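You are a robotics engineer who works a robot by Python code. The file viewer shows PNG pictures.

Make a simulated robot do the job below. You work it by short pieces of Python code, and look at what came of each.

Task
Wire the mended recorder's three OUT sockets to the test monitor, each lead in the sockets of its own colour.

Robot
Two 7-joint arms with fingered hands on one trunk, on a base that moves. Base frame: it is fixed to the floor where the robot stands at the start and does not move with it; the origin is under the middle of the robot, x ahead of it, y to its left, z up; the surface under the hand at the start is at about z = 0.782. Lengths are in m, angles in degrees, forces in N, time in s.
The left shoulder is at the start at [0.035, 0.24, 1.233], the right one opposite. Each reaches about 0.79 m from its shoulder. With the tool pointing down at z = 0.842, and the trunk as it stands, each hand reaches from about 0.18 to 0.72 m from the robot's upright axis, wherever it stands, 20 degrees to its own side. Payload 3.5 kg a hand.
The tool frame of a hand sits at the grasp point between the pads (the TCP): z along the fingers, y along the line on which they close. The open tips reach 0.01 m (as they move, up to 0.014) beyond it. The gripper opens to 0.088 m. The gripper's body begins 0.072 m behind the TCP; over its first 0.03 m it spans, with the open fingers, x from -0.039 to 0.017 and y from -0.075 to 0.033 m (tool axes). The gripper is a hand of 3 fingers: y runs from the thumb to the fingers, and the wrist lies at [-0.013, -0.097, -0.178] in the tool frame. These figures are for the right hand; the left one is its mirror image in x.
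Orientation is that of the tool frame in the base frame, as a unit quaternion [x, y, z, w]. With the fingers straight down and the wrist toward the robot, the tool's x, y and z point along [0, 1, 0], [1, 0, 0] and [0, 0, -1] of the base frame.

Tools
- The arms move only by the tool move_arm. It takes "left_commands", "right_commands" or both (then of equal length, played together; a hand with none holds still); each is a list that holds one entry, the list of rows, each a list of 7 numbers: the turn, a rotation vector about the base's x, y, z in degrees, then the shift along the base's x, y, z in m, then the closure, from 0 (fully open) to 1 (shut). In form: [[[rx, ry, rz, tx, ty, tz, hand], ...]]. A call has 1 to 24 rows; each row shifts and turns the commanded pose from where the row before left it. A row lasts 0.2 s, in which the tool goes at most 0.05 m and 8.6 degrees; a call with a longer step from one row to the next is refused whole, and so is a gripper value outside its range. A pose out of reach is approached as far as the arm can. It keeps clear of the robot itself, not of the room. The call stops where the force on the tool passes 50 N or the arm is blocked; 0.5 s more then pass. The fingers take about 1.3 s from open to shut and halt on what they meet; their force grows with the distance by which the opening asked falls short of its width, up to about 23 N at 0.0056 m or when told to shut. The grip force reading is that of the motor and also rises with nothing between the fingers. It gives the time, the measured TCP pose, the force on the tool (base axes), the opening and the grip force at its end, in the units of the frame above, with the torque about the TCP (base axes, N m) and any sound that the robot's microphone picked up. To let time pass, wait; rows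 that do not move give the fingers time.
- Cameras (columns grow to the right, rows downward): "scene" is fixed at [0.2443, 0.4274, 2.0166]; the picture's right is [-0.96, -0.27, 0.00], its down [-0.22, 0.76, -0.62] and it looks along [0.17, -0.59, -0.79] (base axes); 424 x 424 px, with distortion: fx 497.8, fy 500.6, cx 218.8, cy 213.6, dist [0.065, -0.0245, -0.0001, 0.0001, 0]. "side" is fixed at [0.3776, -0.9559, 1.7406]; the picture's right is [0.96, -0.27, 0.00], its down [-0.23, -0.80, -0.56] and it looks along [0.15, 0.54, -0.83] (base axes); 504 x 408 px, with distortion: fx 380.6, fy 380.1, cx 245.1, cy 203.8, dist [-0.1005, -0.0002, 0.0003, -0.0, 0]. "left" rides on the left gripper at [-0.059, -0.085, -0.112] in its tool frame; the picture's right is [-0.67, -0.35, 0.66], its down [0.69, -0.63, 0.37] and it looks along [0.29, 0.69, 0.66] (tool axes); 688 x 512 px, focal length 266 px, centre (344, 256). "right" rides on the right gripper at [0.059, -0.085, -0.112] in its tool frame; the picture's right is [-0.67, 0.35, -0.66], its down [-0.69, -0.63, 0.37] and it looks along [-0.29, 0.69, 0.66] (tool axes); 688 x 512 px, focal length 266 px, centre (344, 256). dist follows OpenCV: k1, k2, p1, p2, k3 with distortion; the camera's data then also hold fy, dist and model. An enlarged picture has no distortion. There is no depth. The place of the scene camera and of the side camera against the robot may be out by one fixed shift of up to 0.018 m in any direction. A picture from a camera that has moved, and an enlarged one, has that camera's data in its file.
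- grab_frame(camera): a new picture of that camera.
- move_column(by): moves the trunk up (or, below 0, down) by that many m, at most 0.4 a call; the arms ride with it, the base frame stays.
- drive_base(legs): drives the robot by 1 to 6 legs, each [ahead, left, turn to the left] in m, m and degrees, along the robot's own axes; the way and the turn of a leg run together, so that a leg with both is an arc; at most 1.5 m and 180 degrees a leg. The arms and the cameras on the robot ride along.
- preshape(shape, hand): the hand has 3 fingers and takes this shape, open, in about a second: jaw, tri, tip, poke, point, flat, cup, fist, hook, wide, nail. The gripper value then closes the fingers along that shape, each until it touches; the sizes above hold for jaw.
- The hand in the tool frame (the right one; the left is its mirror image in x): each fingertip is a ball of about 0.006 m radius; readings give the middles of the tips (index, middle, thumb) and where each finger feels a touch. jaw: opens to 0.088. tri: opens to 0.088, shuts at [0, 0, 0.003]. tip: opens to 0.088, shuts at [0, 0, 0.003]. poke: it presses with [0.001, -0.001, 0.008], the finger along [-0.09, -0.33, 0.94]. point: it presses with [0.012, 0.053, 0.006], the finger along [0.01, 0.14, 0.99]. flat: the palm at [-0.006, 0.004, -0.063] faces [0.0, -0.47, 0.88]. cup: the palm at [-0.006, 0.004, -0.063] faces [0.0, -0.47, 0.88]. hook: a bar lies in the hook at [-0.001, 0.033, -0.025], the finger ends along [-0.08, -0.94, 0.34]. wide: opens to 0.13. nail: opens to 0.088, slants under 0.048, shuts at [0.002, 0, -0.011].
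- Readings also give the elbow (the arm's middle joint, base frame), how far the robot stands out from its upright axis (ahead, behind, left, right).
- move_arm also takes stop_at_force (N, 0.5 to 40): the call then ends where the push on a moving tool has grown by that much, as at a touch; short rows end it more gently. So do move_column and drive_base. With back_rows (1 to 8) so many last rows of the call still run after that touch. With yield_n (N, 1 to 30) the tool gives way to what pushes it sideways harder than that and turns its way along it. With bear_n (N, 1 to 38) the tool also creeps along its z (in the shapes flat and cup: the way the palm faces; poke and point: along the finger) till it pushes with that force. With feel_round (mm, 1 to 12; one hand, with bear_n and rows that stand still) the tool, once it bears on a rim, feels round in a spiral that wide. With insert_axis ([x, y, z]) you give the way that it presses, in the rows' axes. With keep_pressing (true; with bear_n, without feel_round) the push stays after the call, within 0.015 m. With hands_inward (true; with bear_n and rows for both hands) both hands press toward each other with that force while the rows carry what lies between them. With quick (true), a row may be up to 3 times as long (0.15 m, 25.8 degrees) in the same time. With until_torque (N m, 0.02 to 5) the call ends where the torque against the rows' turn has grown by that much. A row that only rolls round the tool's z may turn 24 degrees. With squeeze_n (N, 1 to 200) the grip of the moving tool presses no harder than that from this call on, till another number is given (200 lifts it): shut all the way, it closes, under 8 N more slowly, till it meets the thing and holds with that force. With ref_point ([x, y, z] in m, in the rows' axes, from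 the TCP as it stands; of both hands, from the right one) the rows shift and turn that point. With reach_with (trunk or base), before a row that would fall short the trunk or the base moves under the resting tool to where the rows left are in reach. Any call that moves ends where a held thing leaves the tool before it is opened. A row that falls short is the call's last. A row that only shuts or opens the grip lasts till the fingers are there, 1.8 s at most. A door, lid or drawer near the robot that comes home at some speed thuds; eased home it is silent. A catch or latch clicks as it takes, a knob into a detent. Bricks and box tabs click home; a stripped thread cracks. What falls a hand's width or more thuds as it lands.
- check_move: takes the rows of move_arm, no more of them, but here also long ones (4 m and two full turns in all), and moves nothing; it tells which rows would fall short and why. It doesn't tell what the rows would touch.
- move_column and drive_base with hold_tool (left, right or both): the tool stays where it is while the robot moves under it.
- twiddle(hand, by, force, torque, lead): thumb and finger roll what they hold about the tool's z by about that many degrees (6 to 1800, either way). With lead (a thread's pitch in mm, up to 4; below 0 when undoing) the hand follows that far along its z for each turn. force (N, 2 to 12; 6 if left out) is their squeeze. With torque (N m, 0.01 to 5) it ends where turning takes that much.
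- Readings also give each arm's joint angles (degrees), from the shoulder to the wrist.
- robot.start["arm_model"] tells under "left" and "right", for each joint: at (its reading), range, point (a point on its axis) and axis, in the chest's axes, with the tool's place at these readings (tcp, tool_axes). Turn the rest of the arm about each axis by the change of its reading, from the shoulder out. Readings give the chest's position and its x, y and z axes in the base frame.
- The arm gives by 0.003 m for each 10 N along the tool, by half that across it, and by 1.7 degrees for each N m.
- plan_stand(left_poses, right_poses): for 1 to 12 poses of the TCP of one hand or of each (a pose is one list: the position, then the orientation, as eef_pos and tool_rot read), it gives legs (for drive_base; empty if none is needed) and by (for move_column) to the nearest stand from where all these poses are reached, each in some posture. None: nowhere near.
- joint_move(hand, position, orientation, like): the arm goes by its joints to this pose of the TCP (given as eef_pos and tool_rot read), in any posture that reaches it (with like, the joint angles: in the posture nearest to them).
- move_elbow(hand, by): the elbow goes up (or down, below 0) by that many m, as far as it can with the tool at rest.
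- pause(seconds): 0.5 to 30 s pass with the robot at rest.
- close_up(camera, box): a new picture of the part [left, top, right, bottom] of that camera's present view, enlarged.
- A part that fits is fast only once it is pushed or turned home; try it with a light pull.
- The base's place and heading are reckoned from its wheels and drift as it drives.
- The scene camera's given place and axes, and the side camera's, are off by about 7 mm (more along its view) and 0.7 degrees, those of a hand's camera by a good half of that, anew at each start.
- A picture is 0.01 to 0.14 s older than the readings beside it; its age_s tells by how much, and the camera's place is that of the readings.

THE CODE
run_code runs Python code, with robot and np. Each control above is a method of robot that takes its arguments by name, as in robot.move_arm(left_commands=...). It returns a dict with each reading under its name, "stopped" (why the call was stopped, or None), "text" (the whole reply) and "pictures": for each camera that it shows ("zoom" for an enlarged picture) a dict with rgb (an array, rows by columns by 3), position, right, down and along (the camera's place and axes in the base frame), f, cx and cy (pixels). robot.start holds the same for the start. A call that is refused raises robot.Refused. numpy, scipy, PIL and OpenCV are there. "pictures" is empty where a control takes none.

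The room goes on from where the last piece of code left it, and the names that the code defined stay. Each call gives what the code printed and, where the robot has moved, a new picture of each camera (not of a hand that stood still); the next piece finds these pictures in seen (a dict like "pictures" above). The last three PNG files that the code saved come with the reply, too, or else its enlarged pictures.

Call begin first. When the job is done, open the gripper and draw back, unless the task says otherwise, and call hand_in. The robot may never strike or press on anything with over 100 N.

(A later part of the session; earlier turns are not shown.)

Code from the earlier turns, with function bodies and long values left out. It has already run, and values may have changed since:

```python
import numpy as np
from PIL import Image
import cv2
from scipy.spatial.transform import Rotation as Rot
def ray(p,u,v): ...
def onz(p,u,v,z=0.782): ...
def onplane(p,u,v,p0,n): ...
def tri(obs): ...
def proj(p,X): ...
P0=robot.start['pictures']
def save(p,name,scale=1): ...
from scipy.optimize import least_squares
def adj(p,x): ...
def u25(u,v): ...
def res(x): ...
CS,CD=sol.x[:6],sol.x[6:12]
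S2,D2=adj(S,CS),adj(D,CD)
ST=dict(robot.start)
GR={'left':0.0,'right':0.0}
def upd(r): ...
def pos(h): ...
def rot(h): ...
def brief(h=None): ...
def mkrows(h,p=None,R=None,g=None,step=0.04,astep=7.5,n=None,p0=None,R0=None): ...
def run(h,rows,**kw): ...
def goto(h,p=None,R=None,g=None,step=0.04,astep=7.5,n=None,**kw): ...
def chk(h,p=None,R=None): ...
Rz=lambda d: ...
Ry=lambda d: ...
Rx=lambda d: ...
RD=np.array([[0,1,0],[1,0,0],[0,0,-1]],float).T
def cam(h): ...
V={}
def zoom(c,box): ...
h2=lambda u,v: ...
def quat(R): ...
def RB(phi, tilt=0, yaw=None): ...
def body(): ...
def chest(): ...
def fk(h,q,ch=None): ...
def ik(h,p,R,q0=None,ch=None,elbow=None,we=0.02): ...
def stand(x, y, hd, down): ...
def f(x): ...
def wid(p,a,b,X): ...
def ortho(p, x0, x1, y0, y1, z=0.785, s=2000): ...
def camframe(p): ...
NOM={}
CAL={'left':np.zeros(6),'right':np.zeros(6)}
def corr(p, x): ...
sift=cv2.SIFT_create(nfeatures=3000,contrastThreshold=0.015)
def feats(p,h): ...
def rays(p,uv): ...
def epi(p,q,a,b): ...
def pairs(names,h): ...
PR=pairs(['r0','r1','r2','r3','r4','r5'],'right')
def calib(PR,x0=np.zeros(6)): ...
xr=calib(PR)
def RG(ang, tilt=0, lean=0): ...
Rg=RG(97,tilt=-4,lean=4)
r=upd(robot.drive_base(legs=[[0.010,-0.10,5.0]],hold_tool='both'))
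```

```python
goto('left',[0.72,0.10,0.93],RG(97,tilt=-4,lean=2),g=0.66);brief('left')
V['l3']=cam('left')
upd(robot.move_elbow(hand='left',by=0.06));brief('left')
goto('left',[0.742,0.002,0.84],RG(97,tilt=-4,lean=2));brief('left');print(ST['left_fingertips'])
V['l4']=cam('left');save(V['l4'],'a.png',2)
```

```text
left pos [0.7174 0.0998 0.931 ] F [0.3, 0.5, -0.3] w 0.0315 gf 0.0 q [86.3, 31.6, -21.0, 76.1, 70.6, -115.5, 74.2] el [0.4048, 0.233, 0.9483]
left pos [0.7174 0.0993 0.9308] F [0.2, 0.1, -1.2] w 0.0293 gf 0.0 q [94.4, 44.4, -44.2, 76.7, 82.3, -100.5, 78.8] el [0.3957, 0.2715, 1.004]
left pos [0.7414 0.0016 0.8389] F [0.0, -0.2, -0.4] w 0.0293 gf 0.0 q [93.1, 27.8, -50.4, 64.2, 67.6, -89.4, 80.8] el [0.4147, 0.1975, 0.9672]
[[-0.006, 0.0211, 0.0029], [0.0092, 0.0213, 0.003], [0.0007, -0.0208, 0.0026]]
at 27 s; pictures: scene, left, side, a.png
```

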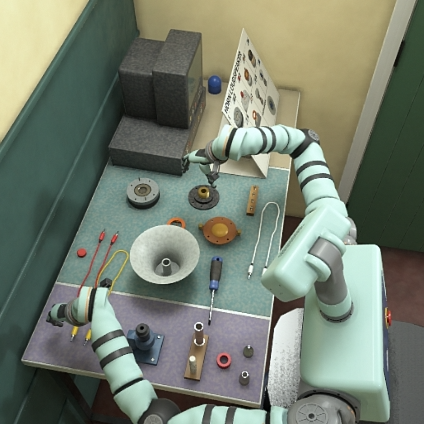

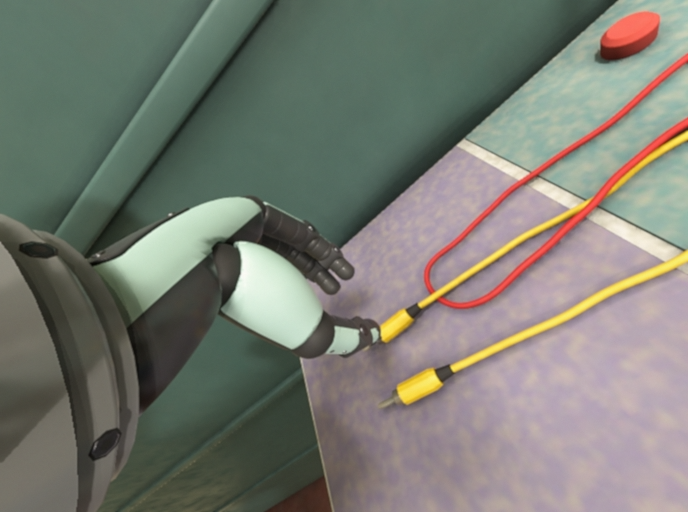

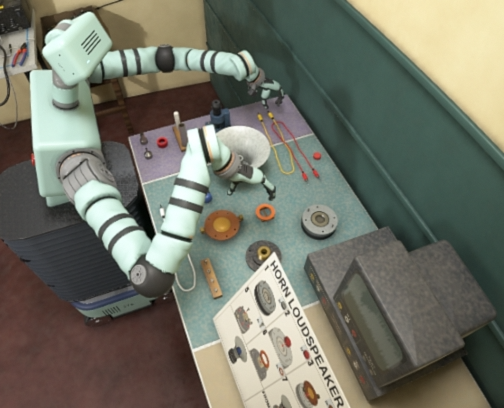

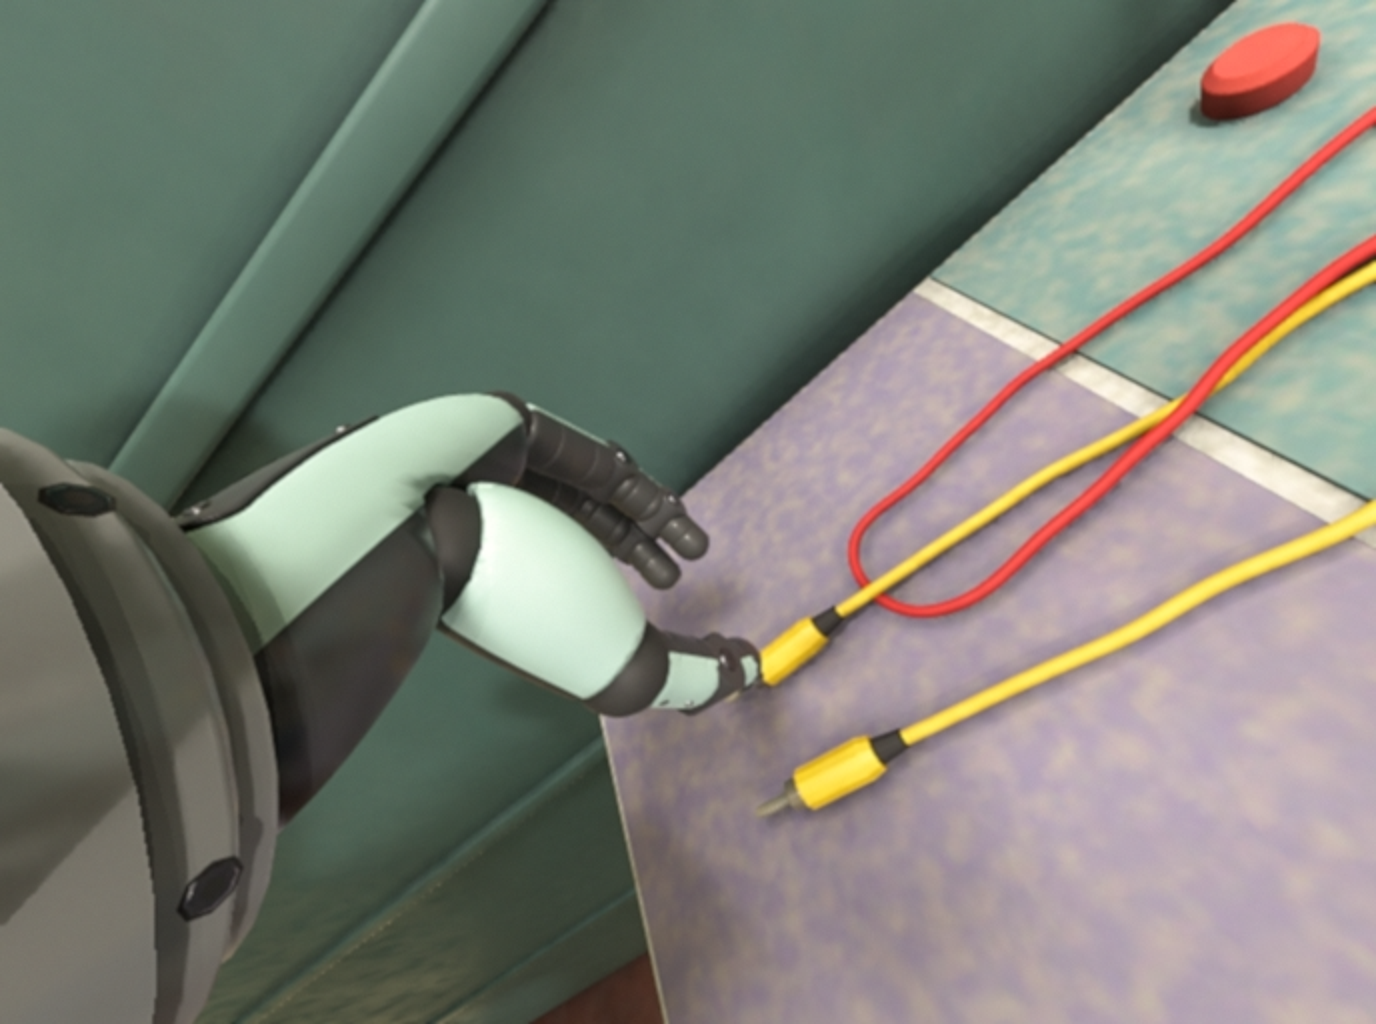

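```python
p=V['l4']
for t in ST['left_fingertips']: print(2*proj(p,pos('left')+rot('left')@t))
print(onz(p,*h2(793,650),.7885),onz(p,*h2(838,612),.7885),onz(p,*h2(838,772),.7885))
p=V['l4z']=zoom('left',[300,235,440,365])
im=np.ascontiguousarray(p['rgb']).copy()
for t in ST['left_fingertips']:
    X=pos('left')+rot('left')@t;c=proj(p,X);cv2.circle(im,tuple(int(x) for x in c),int(p['f']*0.006/((X-p['position'])@p['along'])),(255,0,0),1)
Image.fromarray(im).save('a.png')
PL=pairs(['l2','l3','l4'],'left');xl=calib(PL)
```

```text
[692.39   548.8649]
[660.0154 580.3853]
[731.4021 676.616 ]
[ 0.7427 -0.0015  0.7885] [ 0.7461 -0.0214  0.7885] [0.7028 0.0004 0.7885]
l2 l3 42; l2 l4 13; l3 l4 62; 
 [-0.0004  0.0011 -0.0002 -0.0024  0.0041  0.0064] [0.0029 0.0029 0.003  0.0024 0.003  0.0018] 0.8546139361530078 0.38063442565020794
at 27 s; pictures: a.png
```

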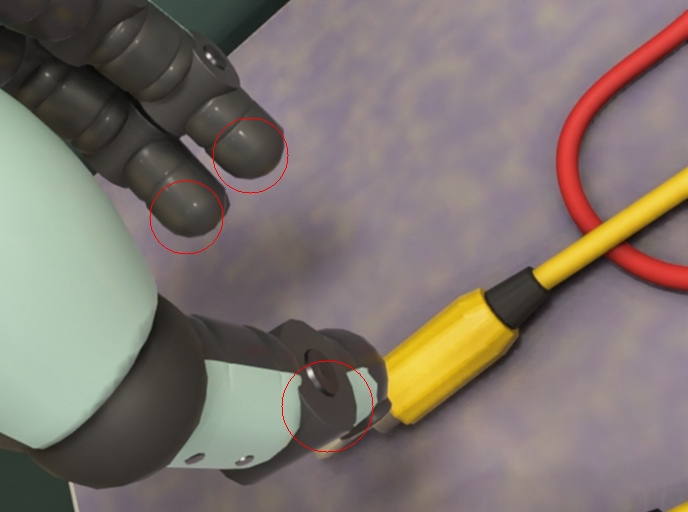

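```python
Rg=RG(98,tilt=0,lean=0)
goto('left',[0.742,0.0,0.805],Rg);brief('left')
r=run('left',[[0,0,0,0,0,-0.002,GR['left']]]*10,stop_at_force=2.5);print(r['text'][:900])
p=zoom('left',[280,235,420,365]);save(p,'a.png')
p=zoom('side',[240,80,320,145]);save(p,'b.png')
```

```text
left pos [ 0.7426 -0.0034  0.8054] F [0.7, -0.1, 0.0] w 0.0293 gf 0.0 q [93.2, 23.5, -52.7, 57.4, 65.6, -89.0, 79.0] el [0.4133, 0.1735, 0.9549]
stopped: stopped in row 8 (left hand): the force on the tool changed by as much as was asked; the commanded pose now lies on the row's line, as far along as the tool got
clock: 29.5
left_eef_pos: [0.7454, 0.0014, 0.7925]
left_tool_rot: [0.657, 0.754, -0.001, -0.001]
left_wrist_force: [-0.2, -0.2, 0.7]
left_moment: [-0.04, 0.0, -0.02]
left_width: 0.0293
left_grip_force: 0.1
left_shape: jaw
left_fingertips: [[-0.006, 0.0211, 0.0029], [0.0092, 0.0213, 0.003], [0.0007, -0.0208, 0.0026]]
left_joint angles: [92.8, 23.6, -54.5, 56.1, 65.2, -86.0, 78.2]
left_elbow: [0.4152, 0.1705, 0.9564]
right_eef_pos: [0.5335, -0.4386, 0.9754]
right_tool_rot: [0.816, 0.578, -0.002, -0.001]
right_wrist_force: [0.0, 0.0, 0.1]
right_moment: [-0.01, -0.01, 0.0]
right_width: 0.0878
right_grip_force: 0.2
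right_shape: jaw
right_fingertips: [[0.0053, 0.0495, 0.0013], [-0.0095, 0.0495, 0.0028], [-0.0004, -0.0496, 0.0013]]
right_joint angles: [42.4, 88.0, 10.9, 122.9, 119.3, -131.1, 108.8]
right_elbow: [0.2675, -0.6057, 1.0131]
left joints allow a turn about the tool's z of: [60.0, -40
at 29 s; pictures: scene, left, side, a.png, b.png
```

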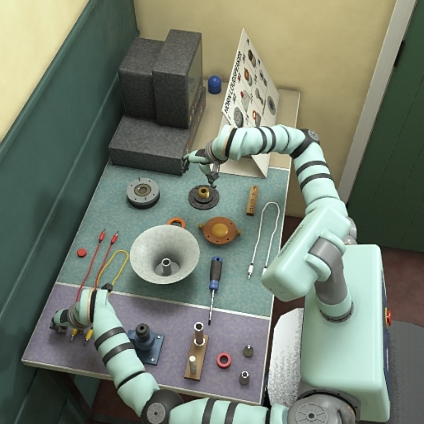

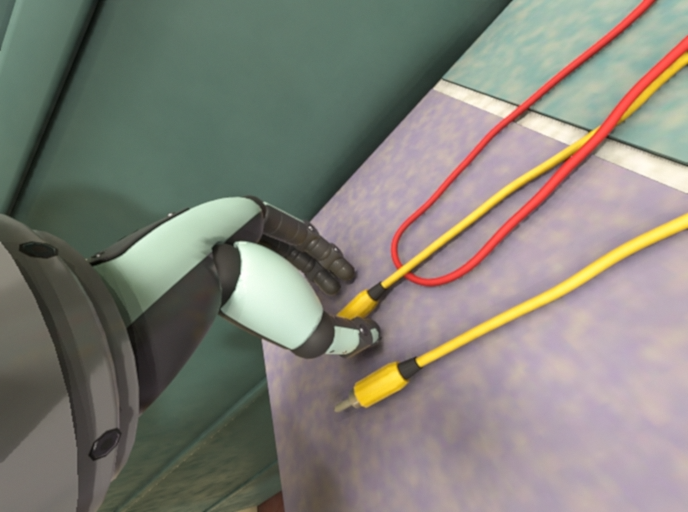

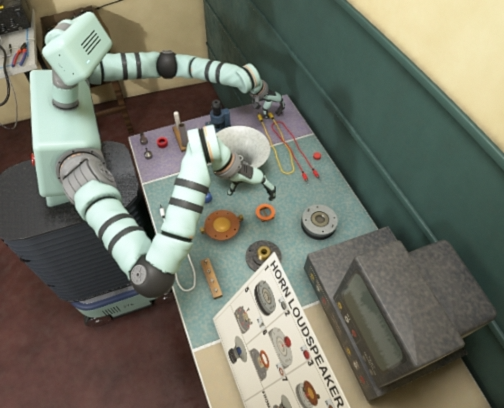

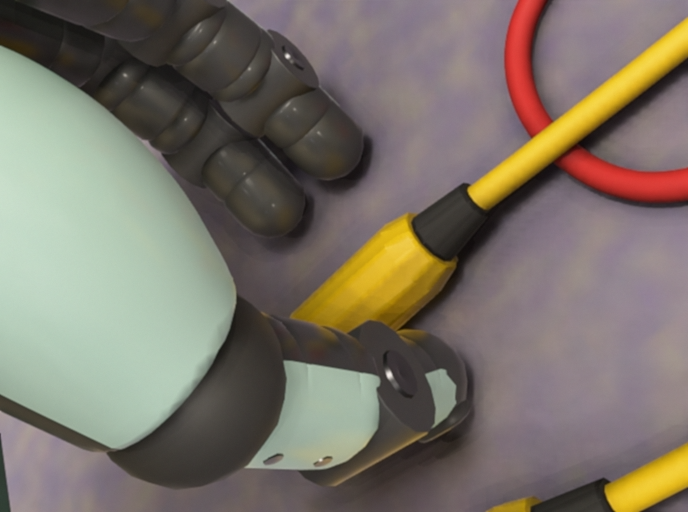

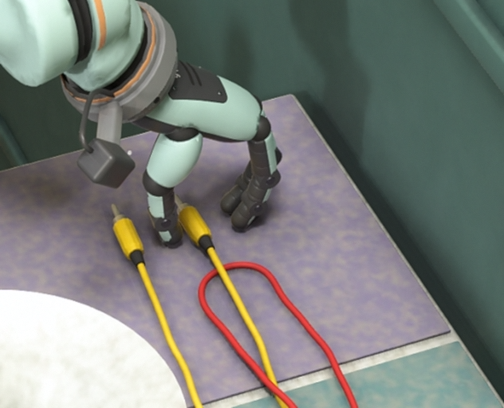

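```python
r=run('left',[[0,0,0,-0.0025,0.001,0.0003,GR['left']],[0,0,0,0,0,0,GR['left']]]);brief('left')
r=run('left',[[0,0,0,0,0,0,1.0]]);print(r['text'][:500])
p=zoom('left',[280,235,420,365]);save(p,'a.png')
r=run('left',[[0,0,0,0,-0.002,0.006,1.0]]*4);print(r['text'][:500])
p=zoom('left',[280,235,420,365]);save(p,'b.png')
p=zoom('side',[240,80,320,145]);save(p,'c.png')
```

```text
left pos [0.741  0.0013 0.7926] F [-0.6, -0.1, 0.5] w 0.0293 gf 0.0 q [92.3, 24.3, -54.4, 58.0, 65.4, -87.0, 79.2] el [0.4128, 0.1785, 0.9513]
clock: 32.2
left_eef_pos: [0.7413, 0.0014, 0.7927]
left_tool_rot: [0.658, 0.753, -0.001, -0.001]
left_wrist_force: [-0.6, -0.4, -0.6]
left_mean force: [0.09, 0.02, 0.09]
left_moment: [-0.03, -0.01, -0.01]
left_width: 0.0084
left_grip_force: 22.9
left_shape: jaw
left_fingertips: [[-0.005, 0.0093, 0.0034], [0.0086, 0.0089, 0.0033], [-0.0002, -0.0115, 0.0019]]
left_touch: [[-0.0051, 0.0049, 0.0033], [0.0086, 0.0047, 0.0033], [-0.0004, -0.0069, 0.0027]]
left_joint angles: [92.3, 24.3, -54.4, 58.0, 6
stopped: stopped in row 4 (left hand): the held thing left the tool; the commanded pose is now the measured one
clock: 33.9
left_eef_pos: [0.7404, -0.006, 0.8157]
left_tool_rot: [0.658, 0.753, -0.001, -0.001]
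left_wrist_force: [0.3, 0.4, -0.8]
left_moment: [0.0, 0.04, -0.05]
left_width: 0.0
left_grip_force: 15.9
left_shape: jaw
left_fingertips: [[-0.0047, 0.0061, 0.0039], [0.0108, 0.0026, 0.0026], [0.0009, -0.0007, 0.002]]
left_joint angles: [94.3, 23.9, -53.2, 58.2, 67.2, -90.3, 80.1]
left_elbow: [0.4146, 0.1725, 0.9659]
right_eef_pos: [0.5335, -0.4387, 0.9754]
right_tool_rot: [0.816, 0.579, -0.002, -0.0
at 34 s; pictures: scene, left, side, a.png, b.png, c.png
```

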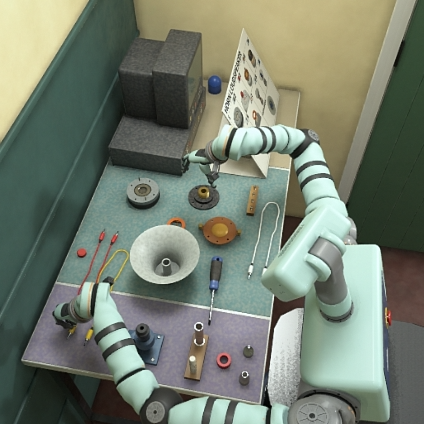

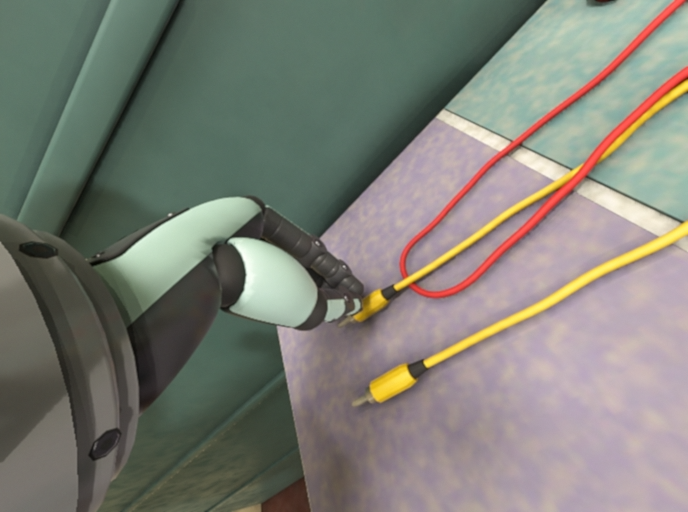

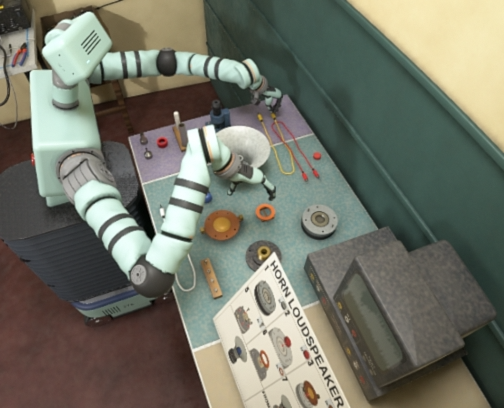

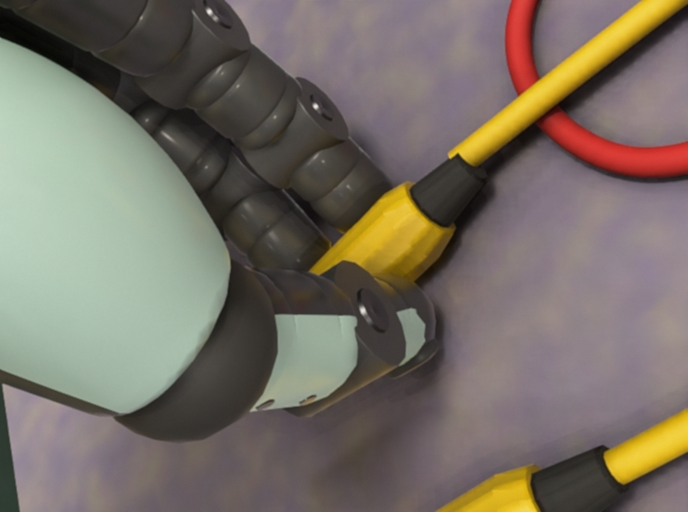

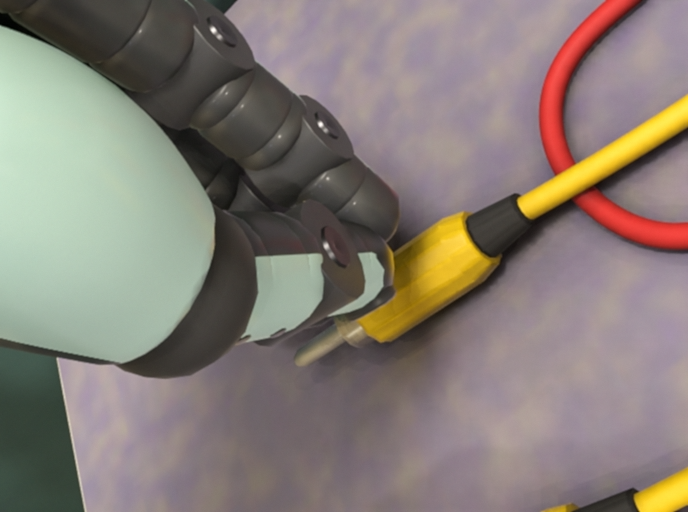

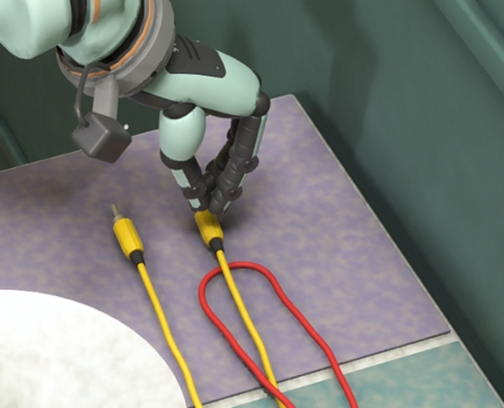

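```python
goto('left',[0.742,0.0,0.85],RG(98))
r=upd(robot.preshape(shape='nail',hand='left'));GR['left']=0;print(ST['left_fingertips'],ST['left_width'])
for g in(0.5,0.65,0.75,0.86,1.0,0.74):
    run('left',[[0,0,0,0,0,0,g]]);print(g,ST['left_width'],ST['left_fingertips'],pos('left'))
p=zoom('left',[300,235,460,385]);save(p,'a.png');pl=p
p=zoom('side',[240,70,320,135]);save(p,'c.png')
```

```text
[[-0.0022, 0.045, 0.002], [0.0083, -0.0052, -0.0371], [0.0001, -0.0424, 0.003]] 0.0794
0.5 0.0433 [[-0.001, 0.0278, -0.0104], [0.0065, -0.0031, -0.0395], [-0.0011, -0.0275, -0.0109]] [0.7429 0.0018 0.8492]
0.65 0.029 [[-0.0022, 0.0199, -0.0102], [0.0087, -0.0032, -0.04], [-0.0004, -0.0204, -0.0123]] [0.7429 0.0018 0.8492]
0.75 0.0214 [[-0.0023, 0.0167, -0.0097], [0.0087, -0.0032, -0.04], [-0.0024, -0.0179, -0.0121]] [0.7429 0.0018 0.8492]
0.86 0.0124 [[-0.002, 0.0122, -0.0109], [0.0069, -0.0028, -0.0389], [-0.0026, -0.0132, -0.0123]] [0.7429 0.0018 0.8492]
1.0 0.0 [[-0.0042, 0.0042, -0.0102], [0.0074, -0.0031, -0.0402], [-0.0021, -0.0058, -0.0116]] [0.7429 0.0018 0.8492]
0.74 0.0221 [[-0.0022, 0.017, -0.0101], [0.0072, -0.0033, -0.0388], [-0.0019, -0.0179, -0.0111]] [0.7429 0.0018 0.8492]
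at 43 s; pictures: scene, left, side, a.png, c.png
```

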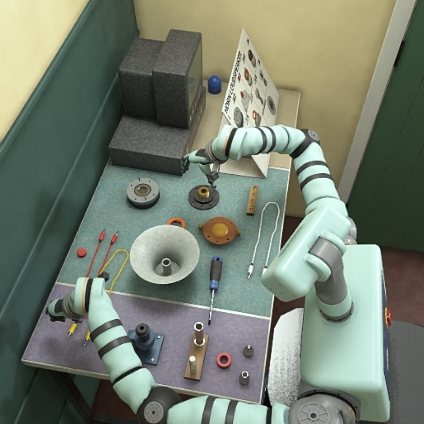

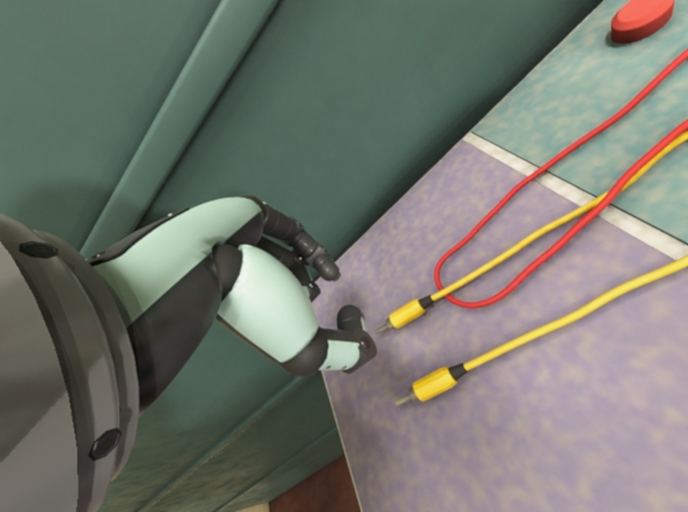

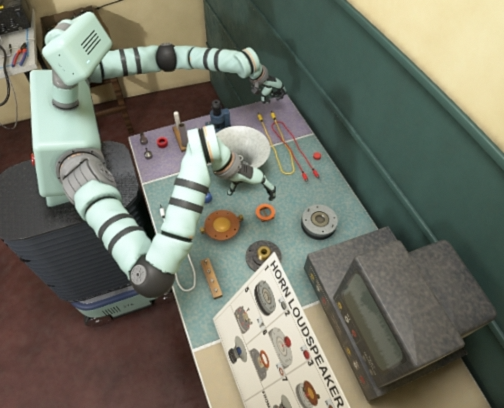

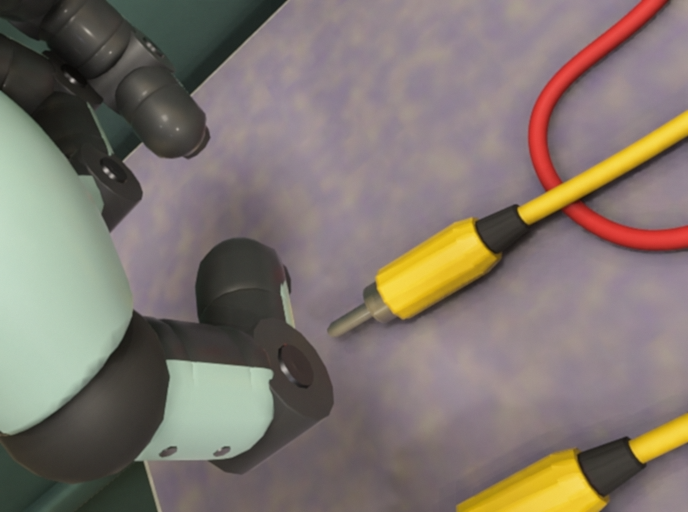

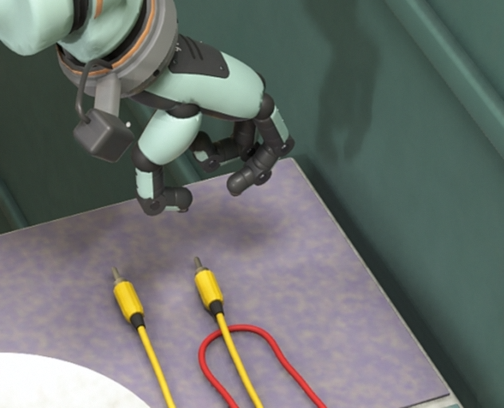

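```python
p=pl
for uv in[(330,333),(385,298),(486,236),(523,214)]: print(onz(p,*uv,.7895))
c=(onz(p,385,298,.7895)+onz(p,486,236,.7895))/2;print(c)
r=upd(robot.preshape(shape='jaw',hand='left'));GR['left']=0
run('left',[[0,0,0,0,0,0,0.72]])
def settle(h,t=0.5): upd(robot.pause(seconds=t))
def fine(h,p,R,tol=0.0008,it=3,**kw):
    goto(h,p,R,**kw)
    for i in range(it):
        settle(h);e=np.array(p)-pos(h)
        if np.linalg.norm(e)<tol: break
        run(h,mkrows(h,p,R,n=1))
    print('fine err',(np.array(p)-pos(h))*1000)
Rg=RG(98,lean=3.5)
fine('left',[c[0]-0.001,c[1]+0.0005,0.803],Rg,step=0.015)
p=zoom('left',[280,235,420,365]);save(p,'a.png')
```

```text
[0.7514 0.0273 0.7895]
[0.7513 0.0115 0.7895]
[ 0.7508 -0.0151  0.7895]
[ 0.7505 -0.0241  0.7895]
[ 0.7511 -0.0018  0.7895]
fine err [ 1.1539 -0.2246  1.2   ]
at 50 s; pictures: scene, left, side, a.png
```

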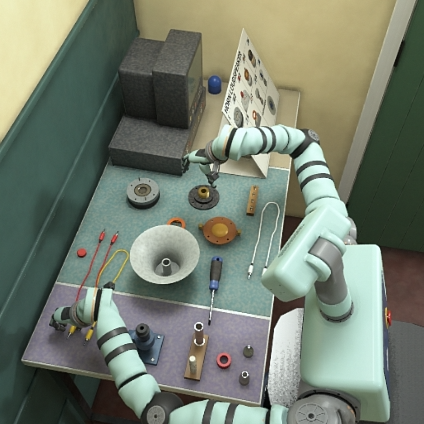

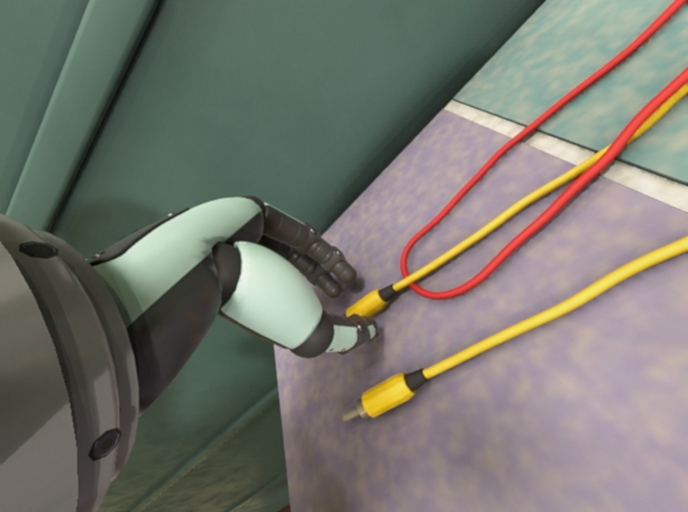

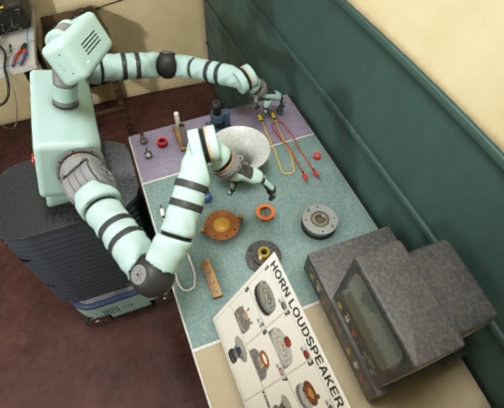

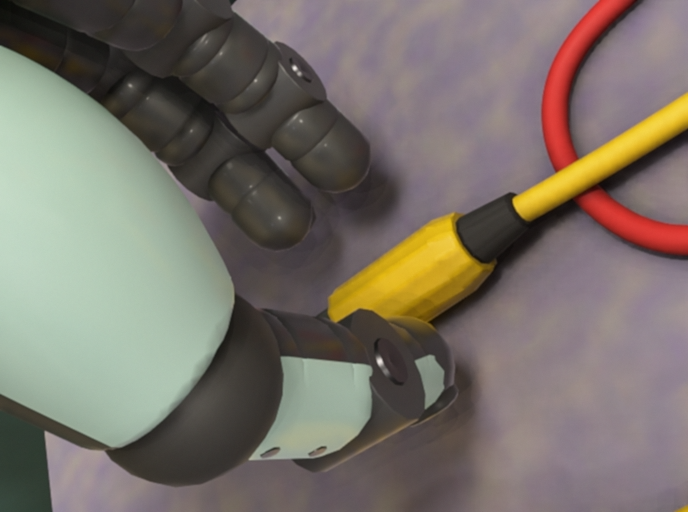

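```python
def hand(h):
    print(h,'p',pos(h),'w',ST[h+'_width'],'gf',ST[h+'_grip_force'],'F',ST.get(h+'_mean force'),ST[h+'_wrist_force'],'\n   tips',ST[h+'_fingertips'],'\n   touch',ST.get(h+'_touch'))
def upd(r):
    for h in('left','right'):
        for k in('_touch','_mean force'): ST.pop(h+k,None)
    for k,v in r.items():
        if k!='pictures': ST[k]=v
    return r
Rg=RG(90,lean=3.5)
goto('left',[0.7495,-0.0005,0.797],Rg,step=0.003)
run('left',[[0,0,0,0,0,0,0.79]]);hand('left')
r=run('left',[[0,0,0,0,0,0,0.79]]*6,bear_n=5);hand('left')
r=run('left',[[0,0,0,0,0,0,1.0]]*3,bear_n=5,squeeze_n=7);hand('left')
p=zoom('left',[280,235,420,365]);save(p,'a.png')
r=run('left',[[0,0,0,0,0,0.003,1.0]]*3);hand('left')
settle('left',1);hand('left')
p=zoom('left',[280,235,420,365]);save(p,'b.png')
```

```text
left p [ 0.7498 -0.0001  0.7983] w 0.0168 gf 0.2 F [-0.21, -0.03, 0.09] [-0.6, -0.2, 0.6] 
   tips [[-0.0047, 0.0124, 0.0032], [0.0097, 0.0144, 0.0036], [-0.0006, -0.0109, 0.0007]] 
   touch None
left p [ 0.7492 -0.0016  0.7933] w 0.0185 gf 0.1 F [0.01, 0.36, 2.81] [-0.2, 1.3, 5.7] 
   tips [[-0.0052, 0.0157, 0.0034], [0.0091, 0.0153, 0.003], [0.0006, -0.0151, 0.0021]] 
   touch [None, None, [-0.0022, -0.0177, 0.0099]]
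left p [ 0.7493 -0.0005  0.7932] w 0.0045 gf 7.0 F [-1.97, 0.39, 3.57] [-1.7, 1.0, 4.7] 
   tips [[-0.0059, 0.0062, 0.0038], [0.0099, 0.0069, 0.0037], [0.0004, -0.013, 0.003]] 
   touch [[-0.0056, 0.0018, 0.0038], [0.0093, 0.0016, 0.0046], [-0.0013, -0.0107, 0.0048]]
left p [ 0.7492 -0.0004  0.8001] w 0.0044 gf 7.3 F None [-0.1, 0.1, 0.3] 
   tips [[-0.0059, 0.0062, 0.0038], [0.0099, 0.0069, 0.0037], [0.0004, -0.013, 0.003]] 
   touch [[-0.0049, 0.0026, 0.0047], [0.0095, 0.0018, 0.0049], [-0.0004, -0.009, 0.0033]]
left p [ 0.7492 -0.0005  0.8   ] w 0.0046 gf 7.4 F [0.33, -0.13, -0.28] [0.3, -0.5, -1.5] 
   tips [[-0.0045, 0.0059, 0.0026], [0.0087, 0.0068, 0.004], [0.0013, -0.0131, 0.003]] 
   touch [[-0.0049, 0.0016, 0.003], [0.009, 0.0021, 0.0041], [0.0008, -0.0092, 0.003]]
at 57 s; pictures: scene, left, side, a.png, b.png
```

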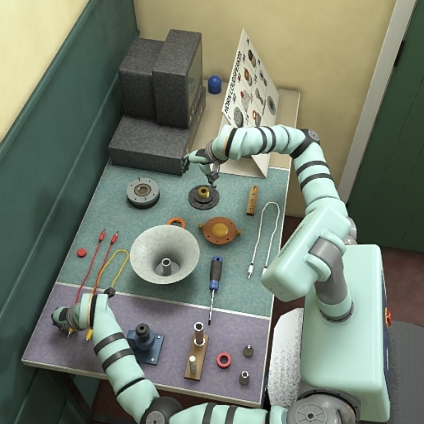

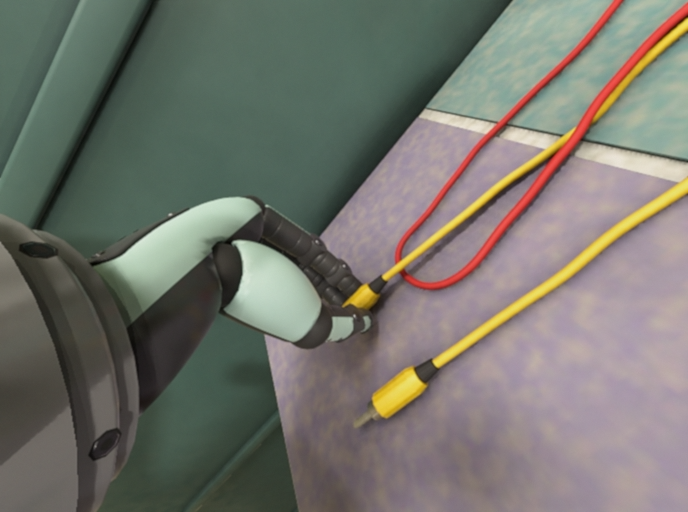

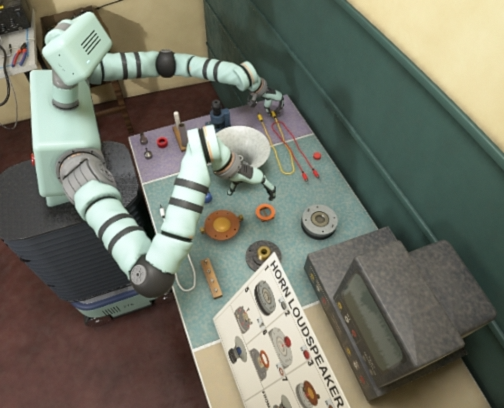

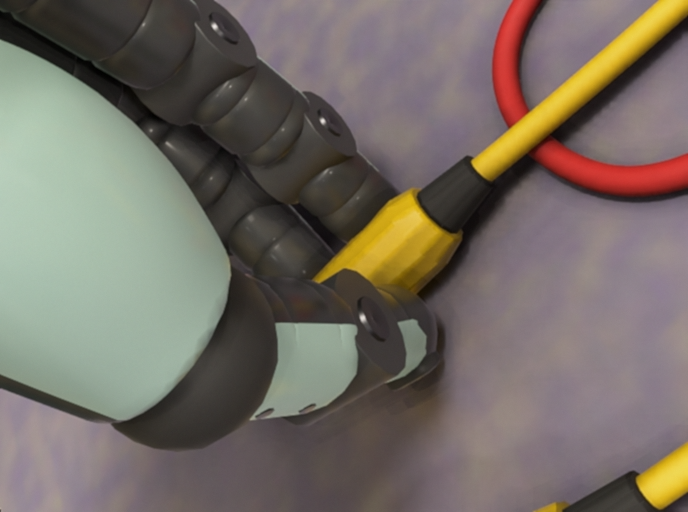

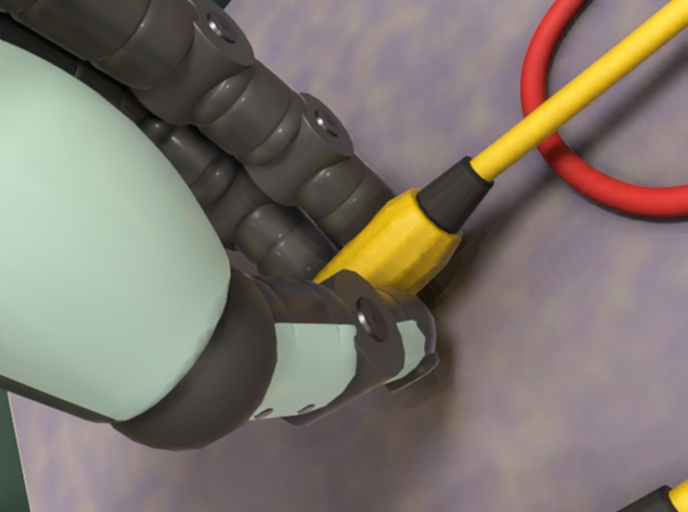

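```python
goto('left',[0.75,-0.012,0.812],step=0.004);hand('left')
goto('left',[0.752,-0.045,0.812],step=0.006);hand('left')
p=zoom('side',[240,80,340,185]);save(p,'a.png')
goto('left',[0.754,-0.075,0.808],step=0.006);hand('left');brief('left')
p=zoom('side',[240,80,340,185]);save(p,'b.png')
```

```text
left p [ 0.7517 -0.0133  0.8112] w 0.0046 gf 7.1 F None [0.0, 0.3, -0.2] 
   tips [[-0.0045, 0.0059, 0.0026], [0.0087, 0.0068, 0.004], [0.0013, -0.0131, 0.003]] 
   touch [[-0.0054, 0.0023, 0.0026], [0.0082, 0.0016, 0.0041], [0.001, -0.0089, 0.0034]]
left p [ 0.7517 -0.0453  0.8126] w 0.0046 gf 6.7 F None [-0.5, -0.1, -0.1] 
   tips [[-0.0045, 0.0059, 0.0026], [0.0087, 0.0068, 0.004], [0.0013, -0.0131, 0.003]] 
   touch [[-0.0051, 0.0027, 0.0035], [0.0086, 0.0015, 0.0042], [0.0005, -0.0088, 0.0019]]
left p [ 0.7527 -0.074   0.8077] w 0.0046 gf 7.2 F None [0.5, -0.5, 0.0] 
   tips [[-0.0045, 0.0059, 0.0026], [0.0087, 0.0068, 0.004], [0.0013, -0.0131, 0.003]] 
   touch [[-0.005, 0.0015, 0.0033], [0.0086, 0.0023, 0.0041], [0.0009, -0.009, 0.0034]]
left pos [ 0.7527 -0.074   0.8077] F [0.5, -0.5, 0.0] w 0.0046 gf 7.2 q [97.5, 13.7, -53.6, 46.2, 60.6, -79.2, 70.5] el [0.4185, 0.1149, 0.9648]
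at 61 s; pictures: scene, left, side, a.png, b.png
```

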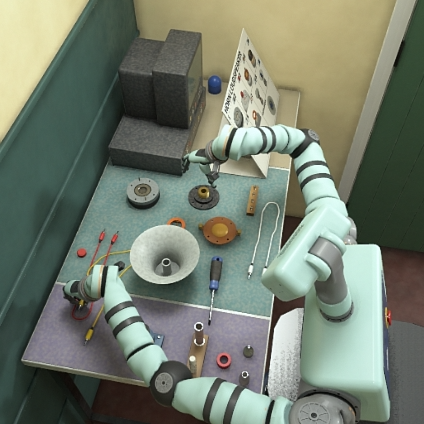

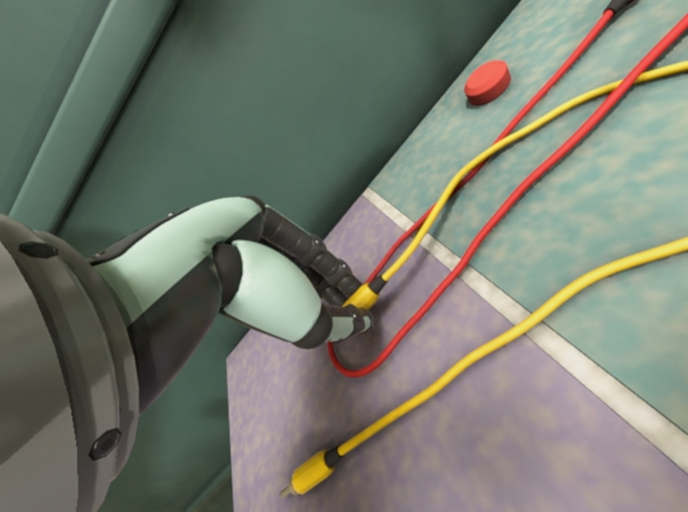

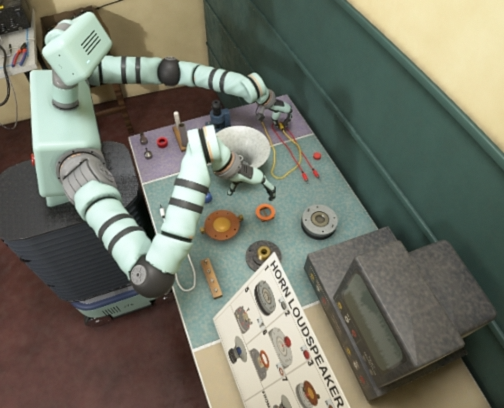

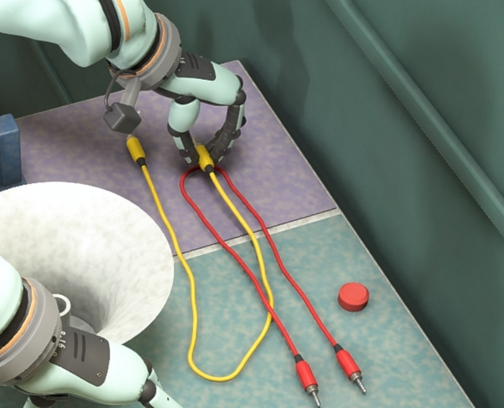

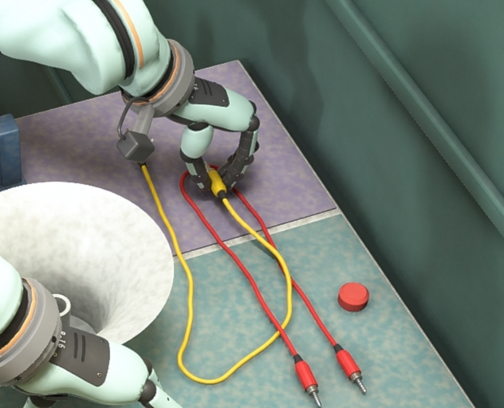

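```python
goto('left',[0.748,-0.070,0.806],RG(62,lean=3.5),step=0.006,astep=3);hand('left');brief('left')
p=zoom('side',[240,80,340,185]);save(p,'b.png')
```

```text
left p [ 0.7497 -0.0712  0.806 ] w 0.0033 gf 7.0 F None [0.0, -0.3, 0.7] 
   tips [[-0.005, 0.0067, 0.0042], [0.0087, 0.0068, 0.004], [-0.0001, -0.0122, 0.0031]] 
   touch [[-0.0053, 0.0033, 0.004], [0.008, 0.0023, 0.0032], [0.0001, -0.0073, 0.0023]]
left pos [ 0.7497 -0.0712  0.806 ] F [0.0, -0.3, 0.7] w 0.0033 gf 7.0 q [93.5, 18.6, -47.9, 48.7, 73.5, -67.8, 30.1] el [0.4152, 0.1506, 0.9531]
at 64 s; pictures: scene, left, side, b.png
```

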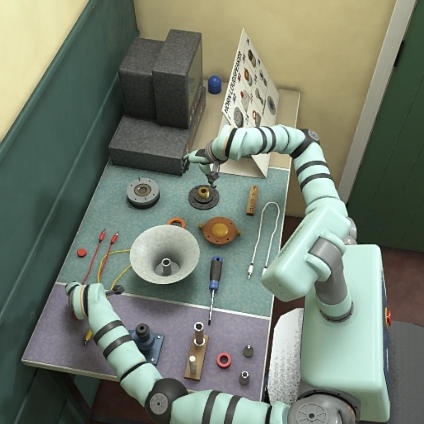

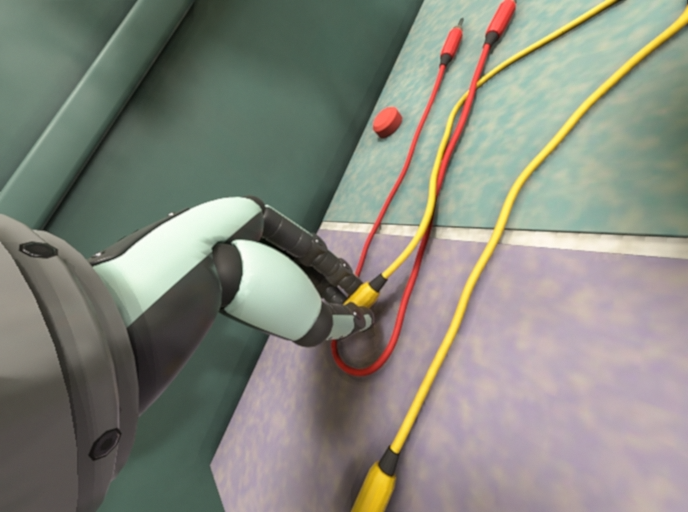

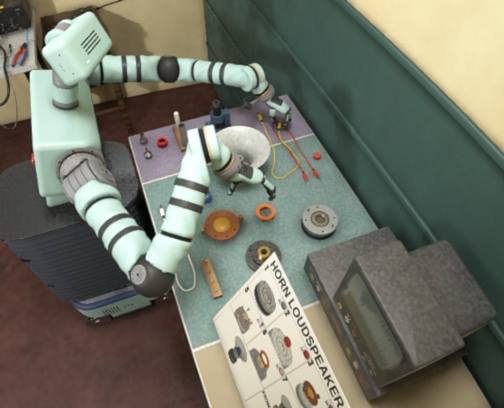

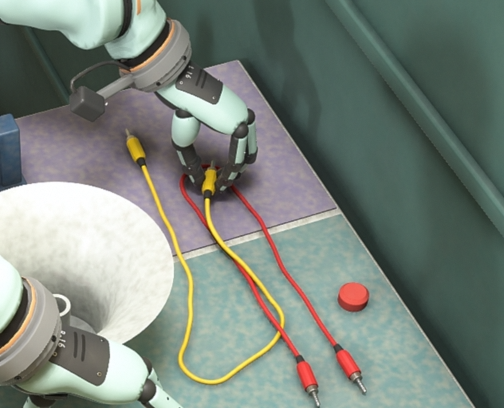

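```python
goto('left',[0.754,-0.073,0.7965],RG(74,lean=3.5),step=0.003,astep=3);hand('left')
ims=[zoom('left',[320,260,400,340])['rgb']]
for s in(10,14,18,23):
    r=run('left',[[0,0,0,0,0,0,1.0]]*5,squeeze_n=s);print(s);hand('left')
    ims.append(zoom('left',[320,260,400,340])['rgb'])
    if r['stopped'] or ST['left_width']<0.001: break
Image.fromarray(np.hstack([i[:,90:600] for i in ims])).resize((340*len(ims),341)).save('a.png')
p=zoom('side',[240,80,340,185]);save(p,'b.png')
```

```text
left p [ 0.7535 -0.0708  0.7952] w 0.0036 gf 6.3 F None [0.5, -0.3, -0.6] 
   tips [[-0.005, 0.0067, 0.0042], [0.0087, 0.0068, 0.004], [-0.0001, -0.0122, 0.0031]] 
   touch [[-0.0053, 0.0023, 0.0041], [0.0081, 0.0018, 0.0036], [0.0, -0.0094, 0.0027]]
10
left p [ 0.7537 -0.0707  0.7951] w 0.0028 gf 9.7 F [-0.17, 0.19, -0.11] [-0.9, -0.1, -0.7] 
   tips [[-0.005, 0.0067, 0.0042], [0.0087, 0.0068, 0.004], [0.0008, -0.0119, 0.0035]] 
   touch [[-0.0045, 0.0032, 0.004], [0.0087, 0.003, 0.0043], [0.0008, -0.0084, 0.0028]]
14
left p [ 0.7537 -0.0707  0.7951] w 0.0037 gf 14.0 F [-0.05, 0.2, -0.22] [-0.2, -0.6, 0.5] 
   tips [[-0.0064, 0.0059, 0.0036], [0.0087, 0.0068, 0.004], [0.001, -0.012, 0.0019]] 
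   touch [[-0.0059, 0.0032, 0.0031], [0.0087, 0.0022, 0.0039], [0.0012, -0.0078, 0.0026]]
18
left p [ 0.7537 -0.0707  0.7951] w 0.0027 gf 18.2 F [-0.02, 0.01, -0.38] [-1.2, 0.6, 0.3] 
   tips [[-0.003, 0.0055, 0.0033], [0.0087, 0.0068, 0.004], [0.0004, -0.0122, 0.003]] 
   touch [[-0.004, 0.0032, 0.0023], [0.0093, 0.0019, 0.0043], [0.0011, -0.008, 0.0032]]
23
left p [ 0.7537 -0.0707  0.7951] w 0.0021 gf 18.1 F [0.07, 0.32, -0.09] [0.6, -0.5, -0.3] 
   tips [[-0.0103, 0.0042, 0.0024], [0.0079, 0.0076, 0.0043], [0.0017, -0.0124, 0.0017]] 
   touch [[-0.0076, 0.001, 0.0036], [0.0086, 0.003, 0.0046], [0.0022, -0.0077, 0.0034]]
at 70 s; pictures: scene, left, side, a.png, b.png
```

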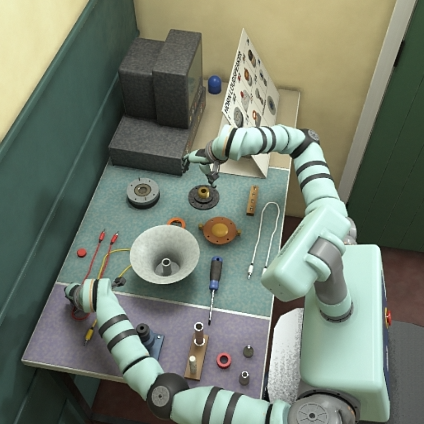

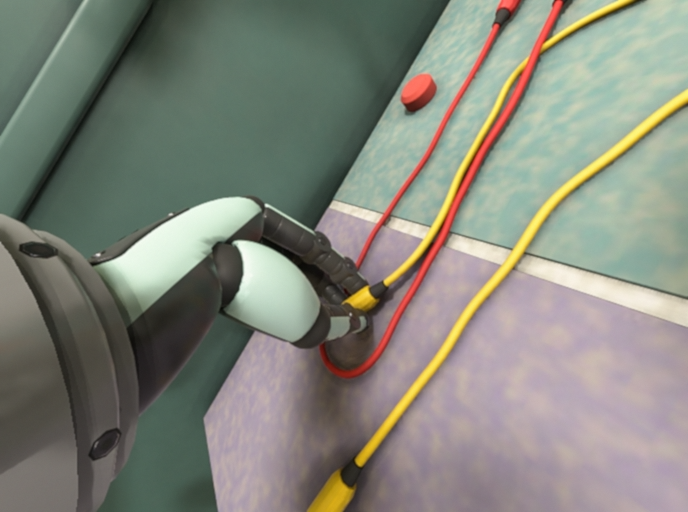

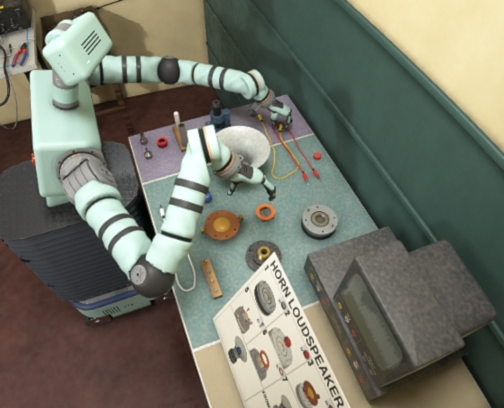

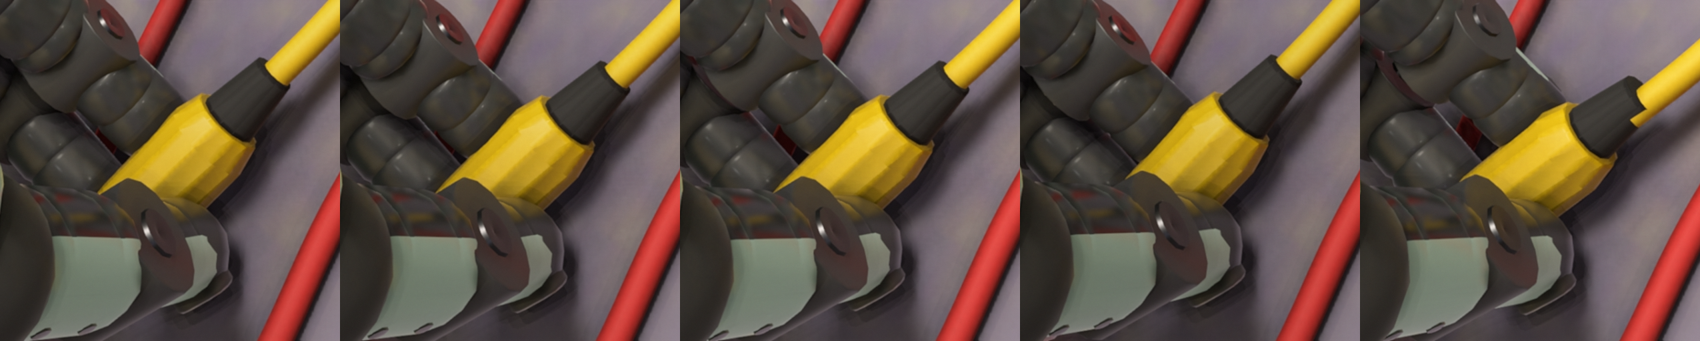

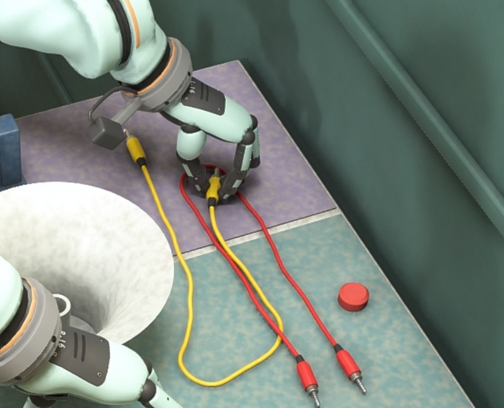

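```python
run('left',[[0,0,0,0,0,-0.0015,1.0],[0,0,0,0,0,0,1.0]],squeeze_n=7)
run('left',[[0,0,0,0,0,0,0.79]]);hand('left')
run('left',[[0,0,0,0,0,0.01,0.79]]*4)
goto('left',[0.72,0.0,0.92],RG(85))
goto('left',[0.60,0.22,0.98],RG(90));brief('left')
def top(x0,x1,y0,y1,c='side',s=2000,z=0.785):
    P=D2 if c=='side' else S2
    uv=np.array([proj(P,[x,y,z]) for x in(x0,x1) for y in(y0,y1)])
    H,W=P['rgb'].shape[:2]
    box=[max(0,uv[:,0].min()),max(0,uv[:,1].min()),min(W,uv[:,0].max()),min(H,uv[:,1].max())]
    p=adj(zoom(c,box),CD if c=='side' else CS)
    return Image.fromarray(ortho(p,x0,x1,y0,y1,z,s))
top(0.6,0.9,-0.36,0.08,s=2500).save('a.png')
top(0.6,0.9,-0.36,0.08,'scene',s=2500).save('b.png')
```

```text
left p [ 0.7534 -0.0722  0.7957] w 0.0188 gf 0.1 F [-0.07, 0.11, -0.4] [-0.6, 0.1, -0.3] 
   tips [[-0.0051, 0.0154, 0.0033], [0.0099, 0.0146, 0.0029], [0.0006, -0.0172, 0.0015]] 
   touch None
left pos [0.6023 0.2192 0.9787] F [-0.3, -0.5, -1.2] w 0.0204 gf 0.2 q [85.2, 72.8, -34.7, 101.5, 104.9, -106.2, 72.5] el [0.297, 0.3891, 1.0338]
at 77 s; pictures: scene, left, side, a.png, b.png
```

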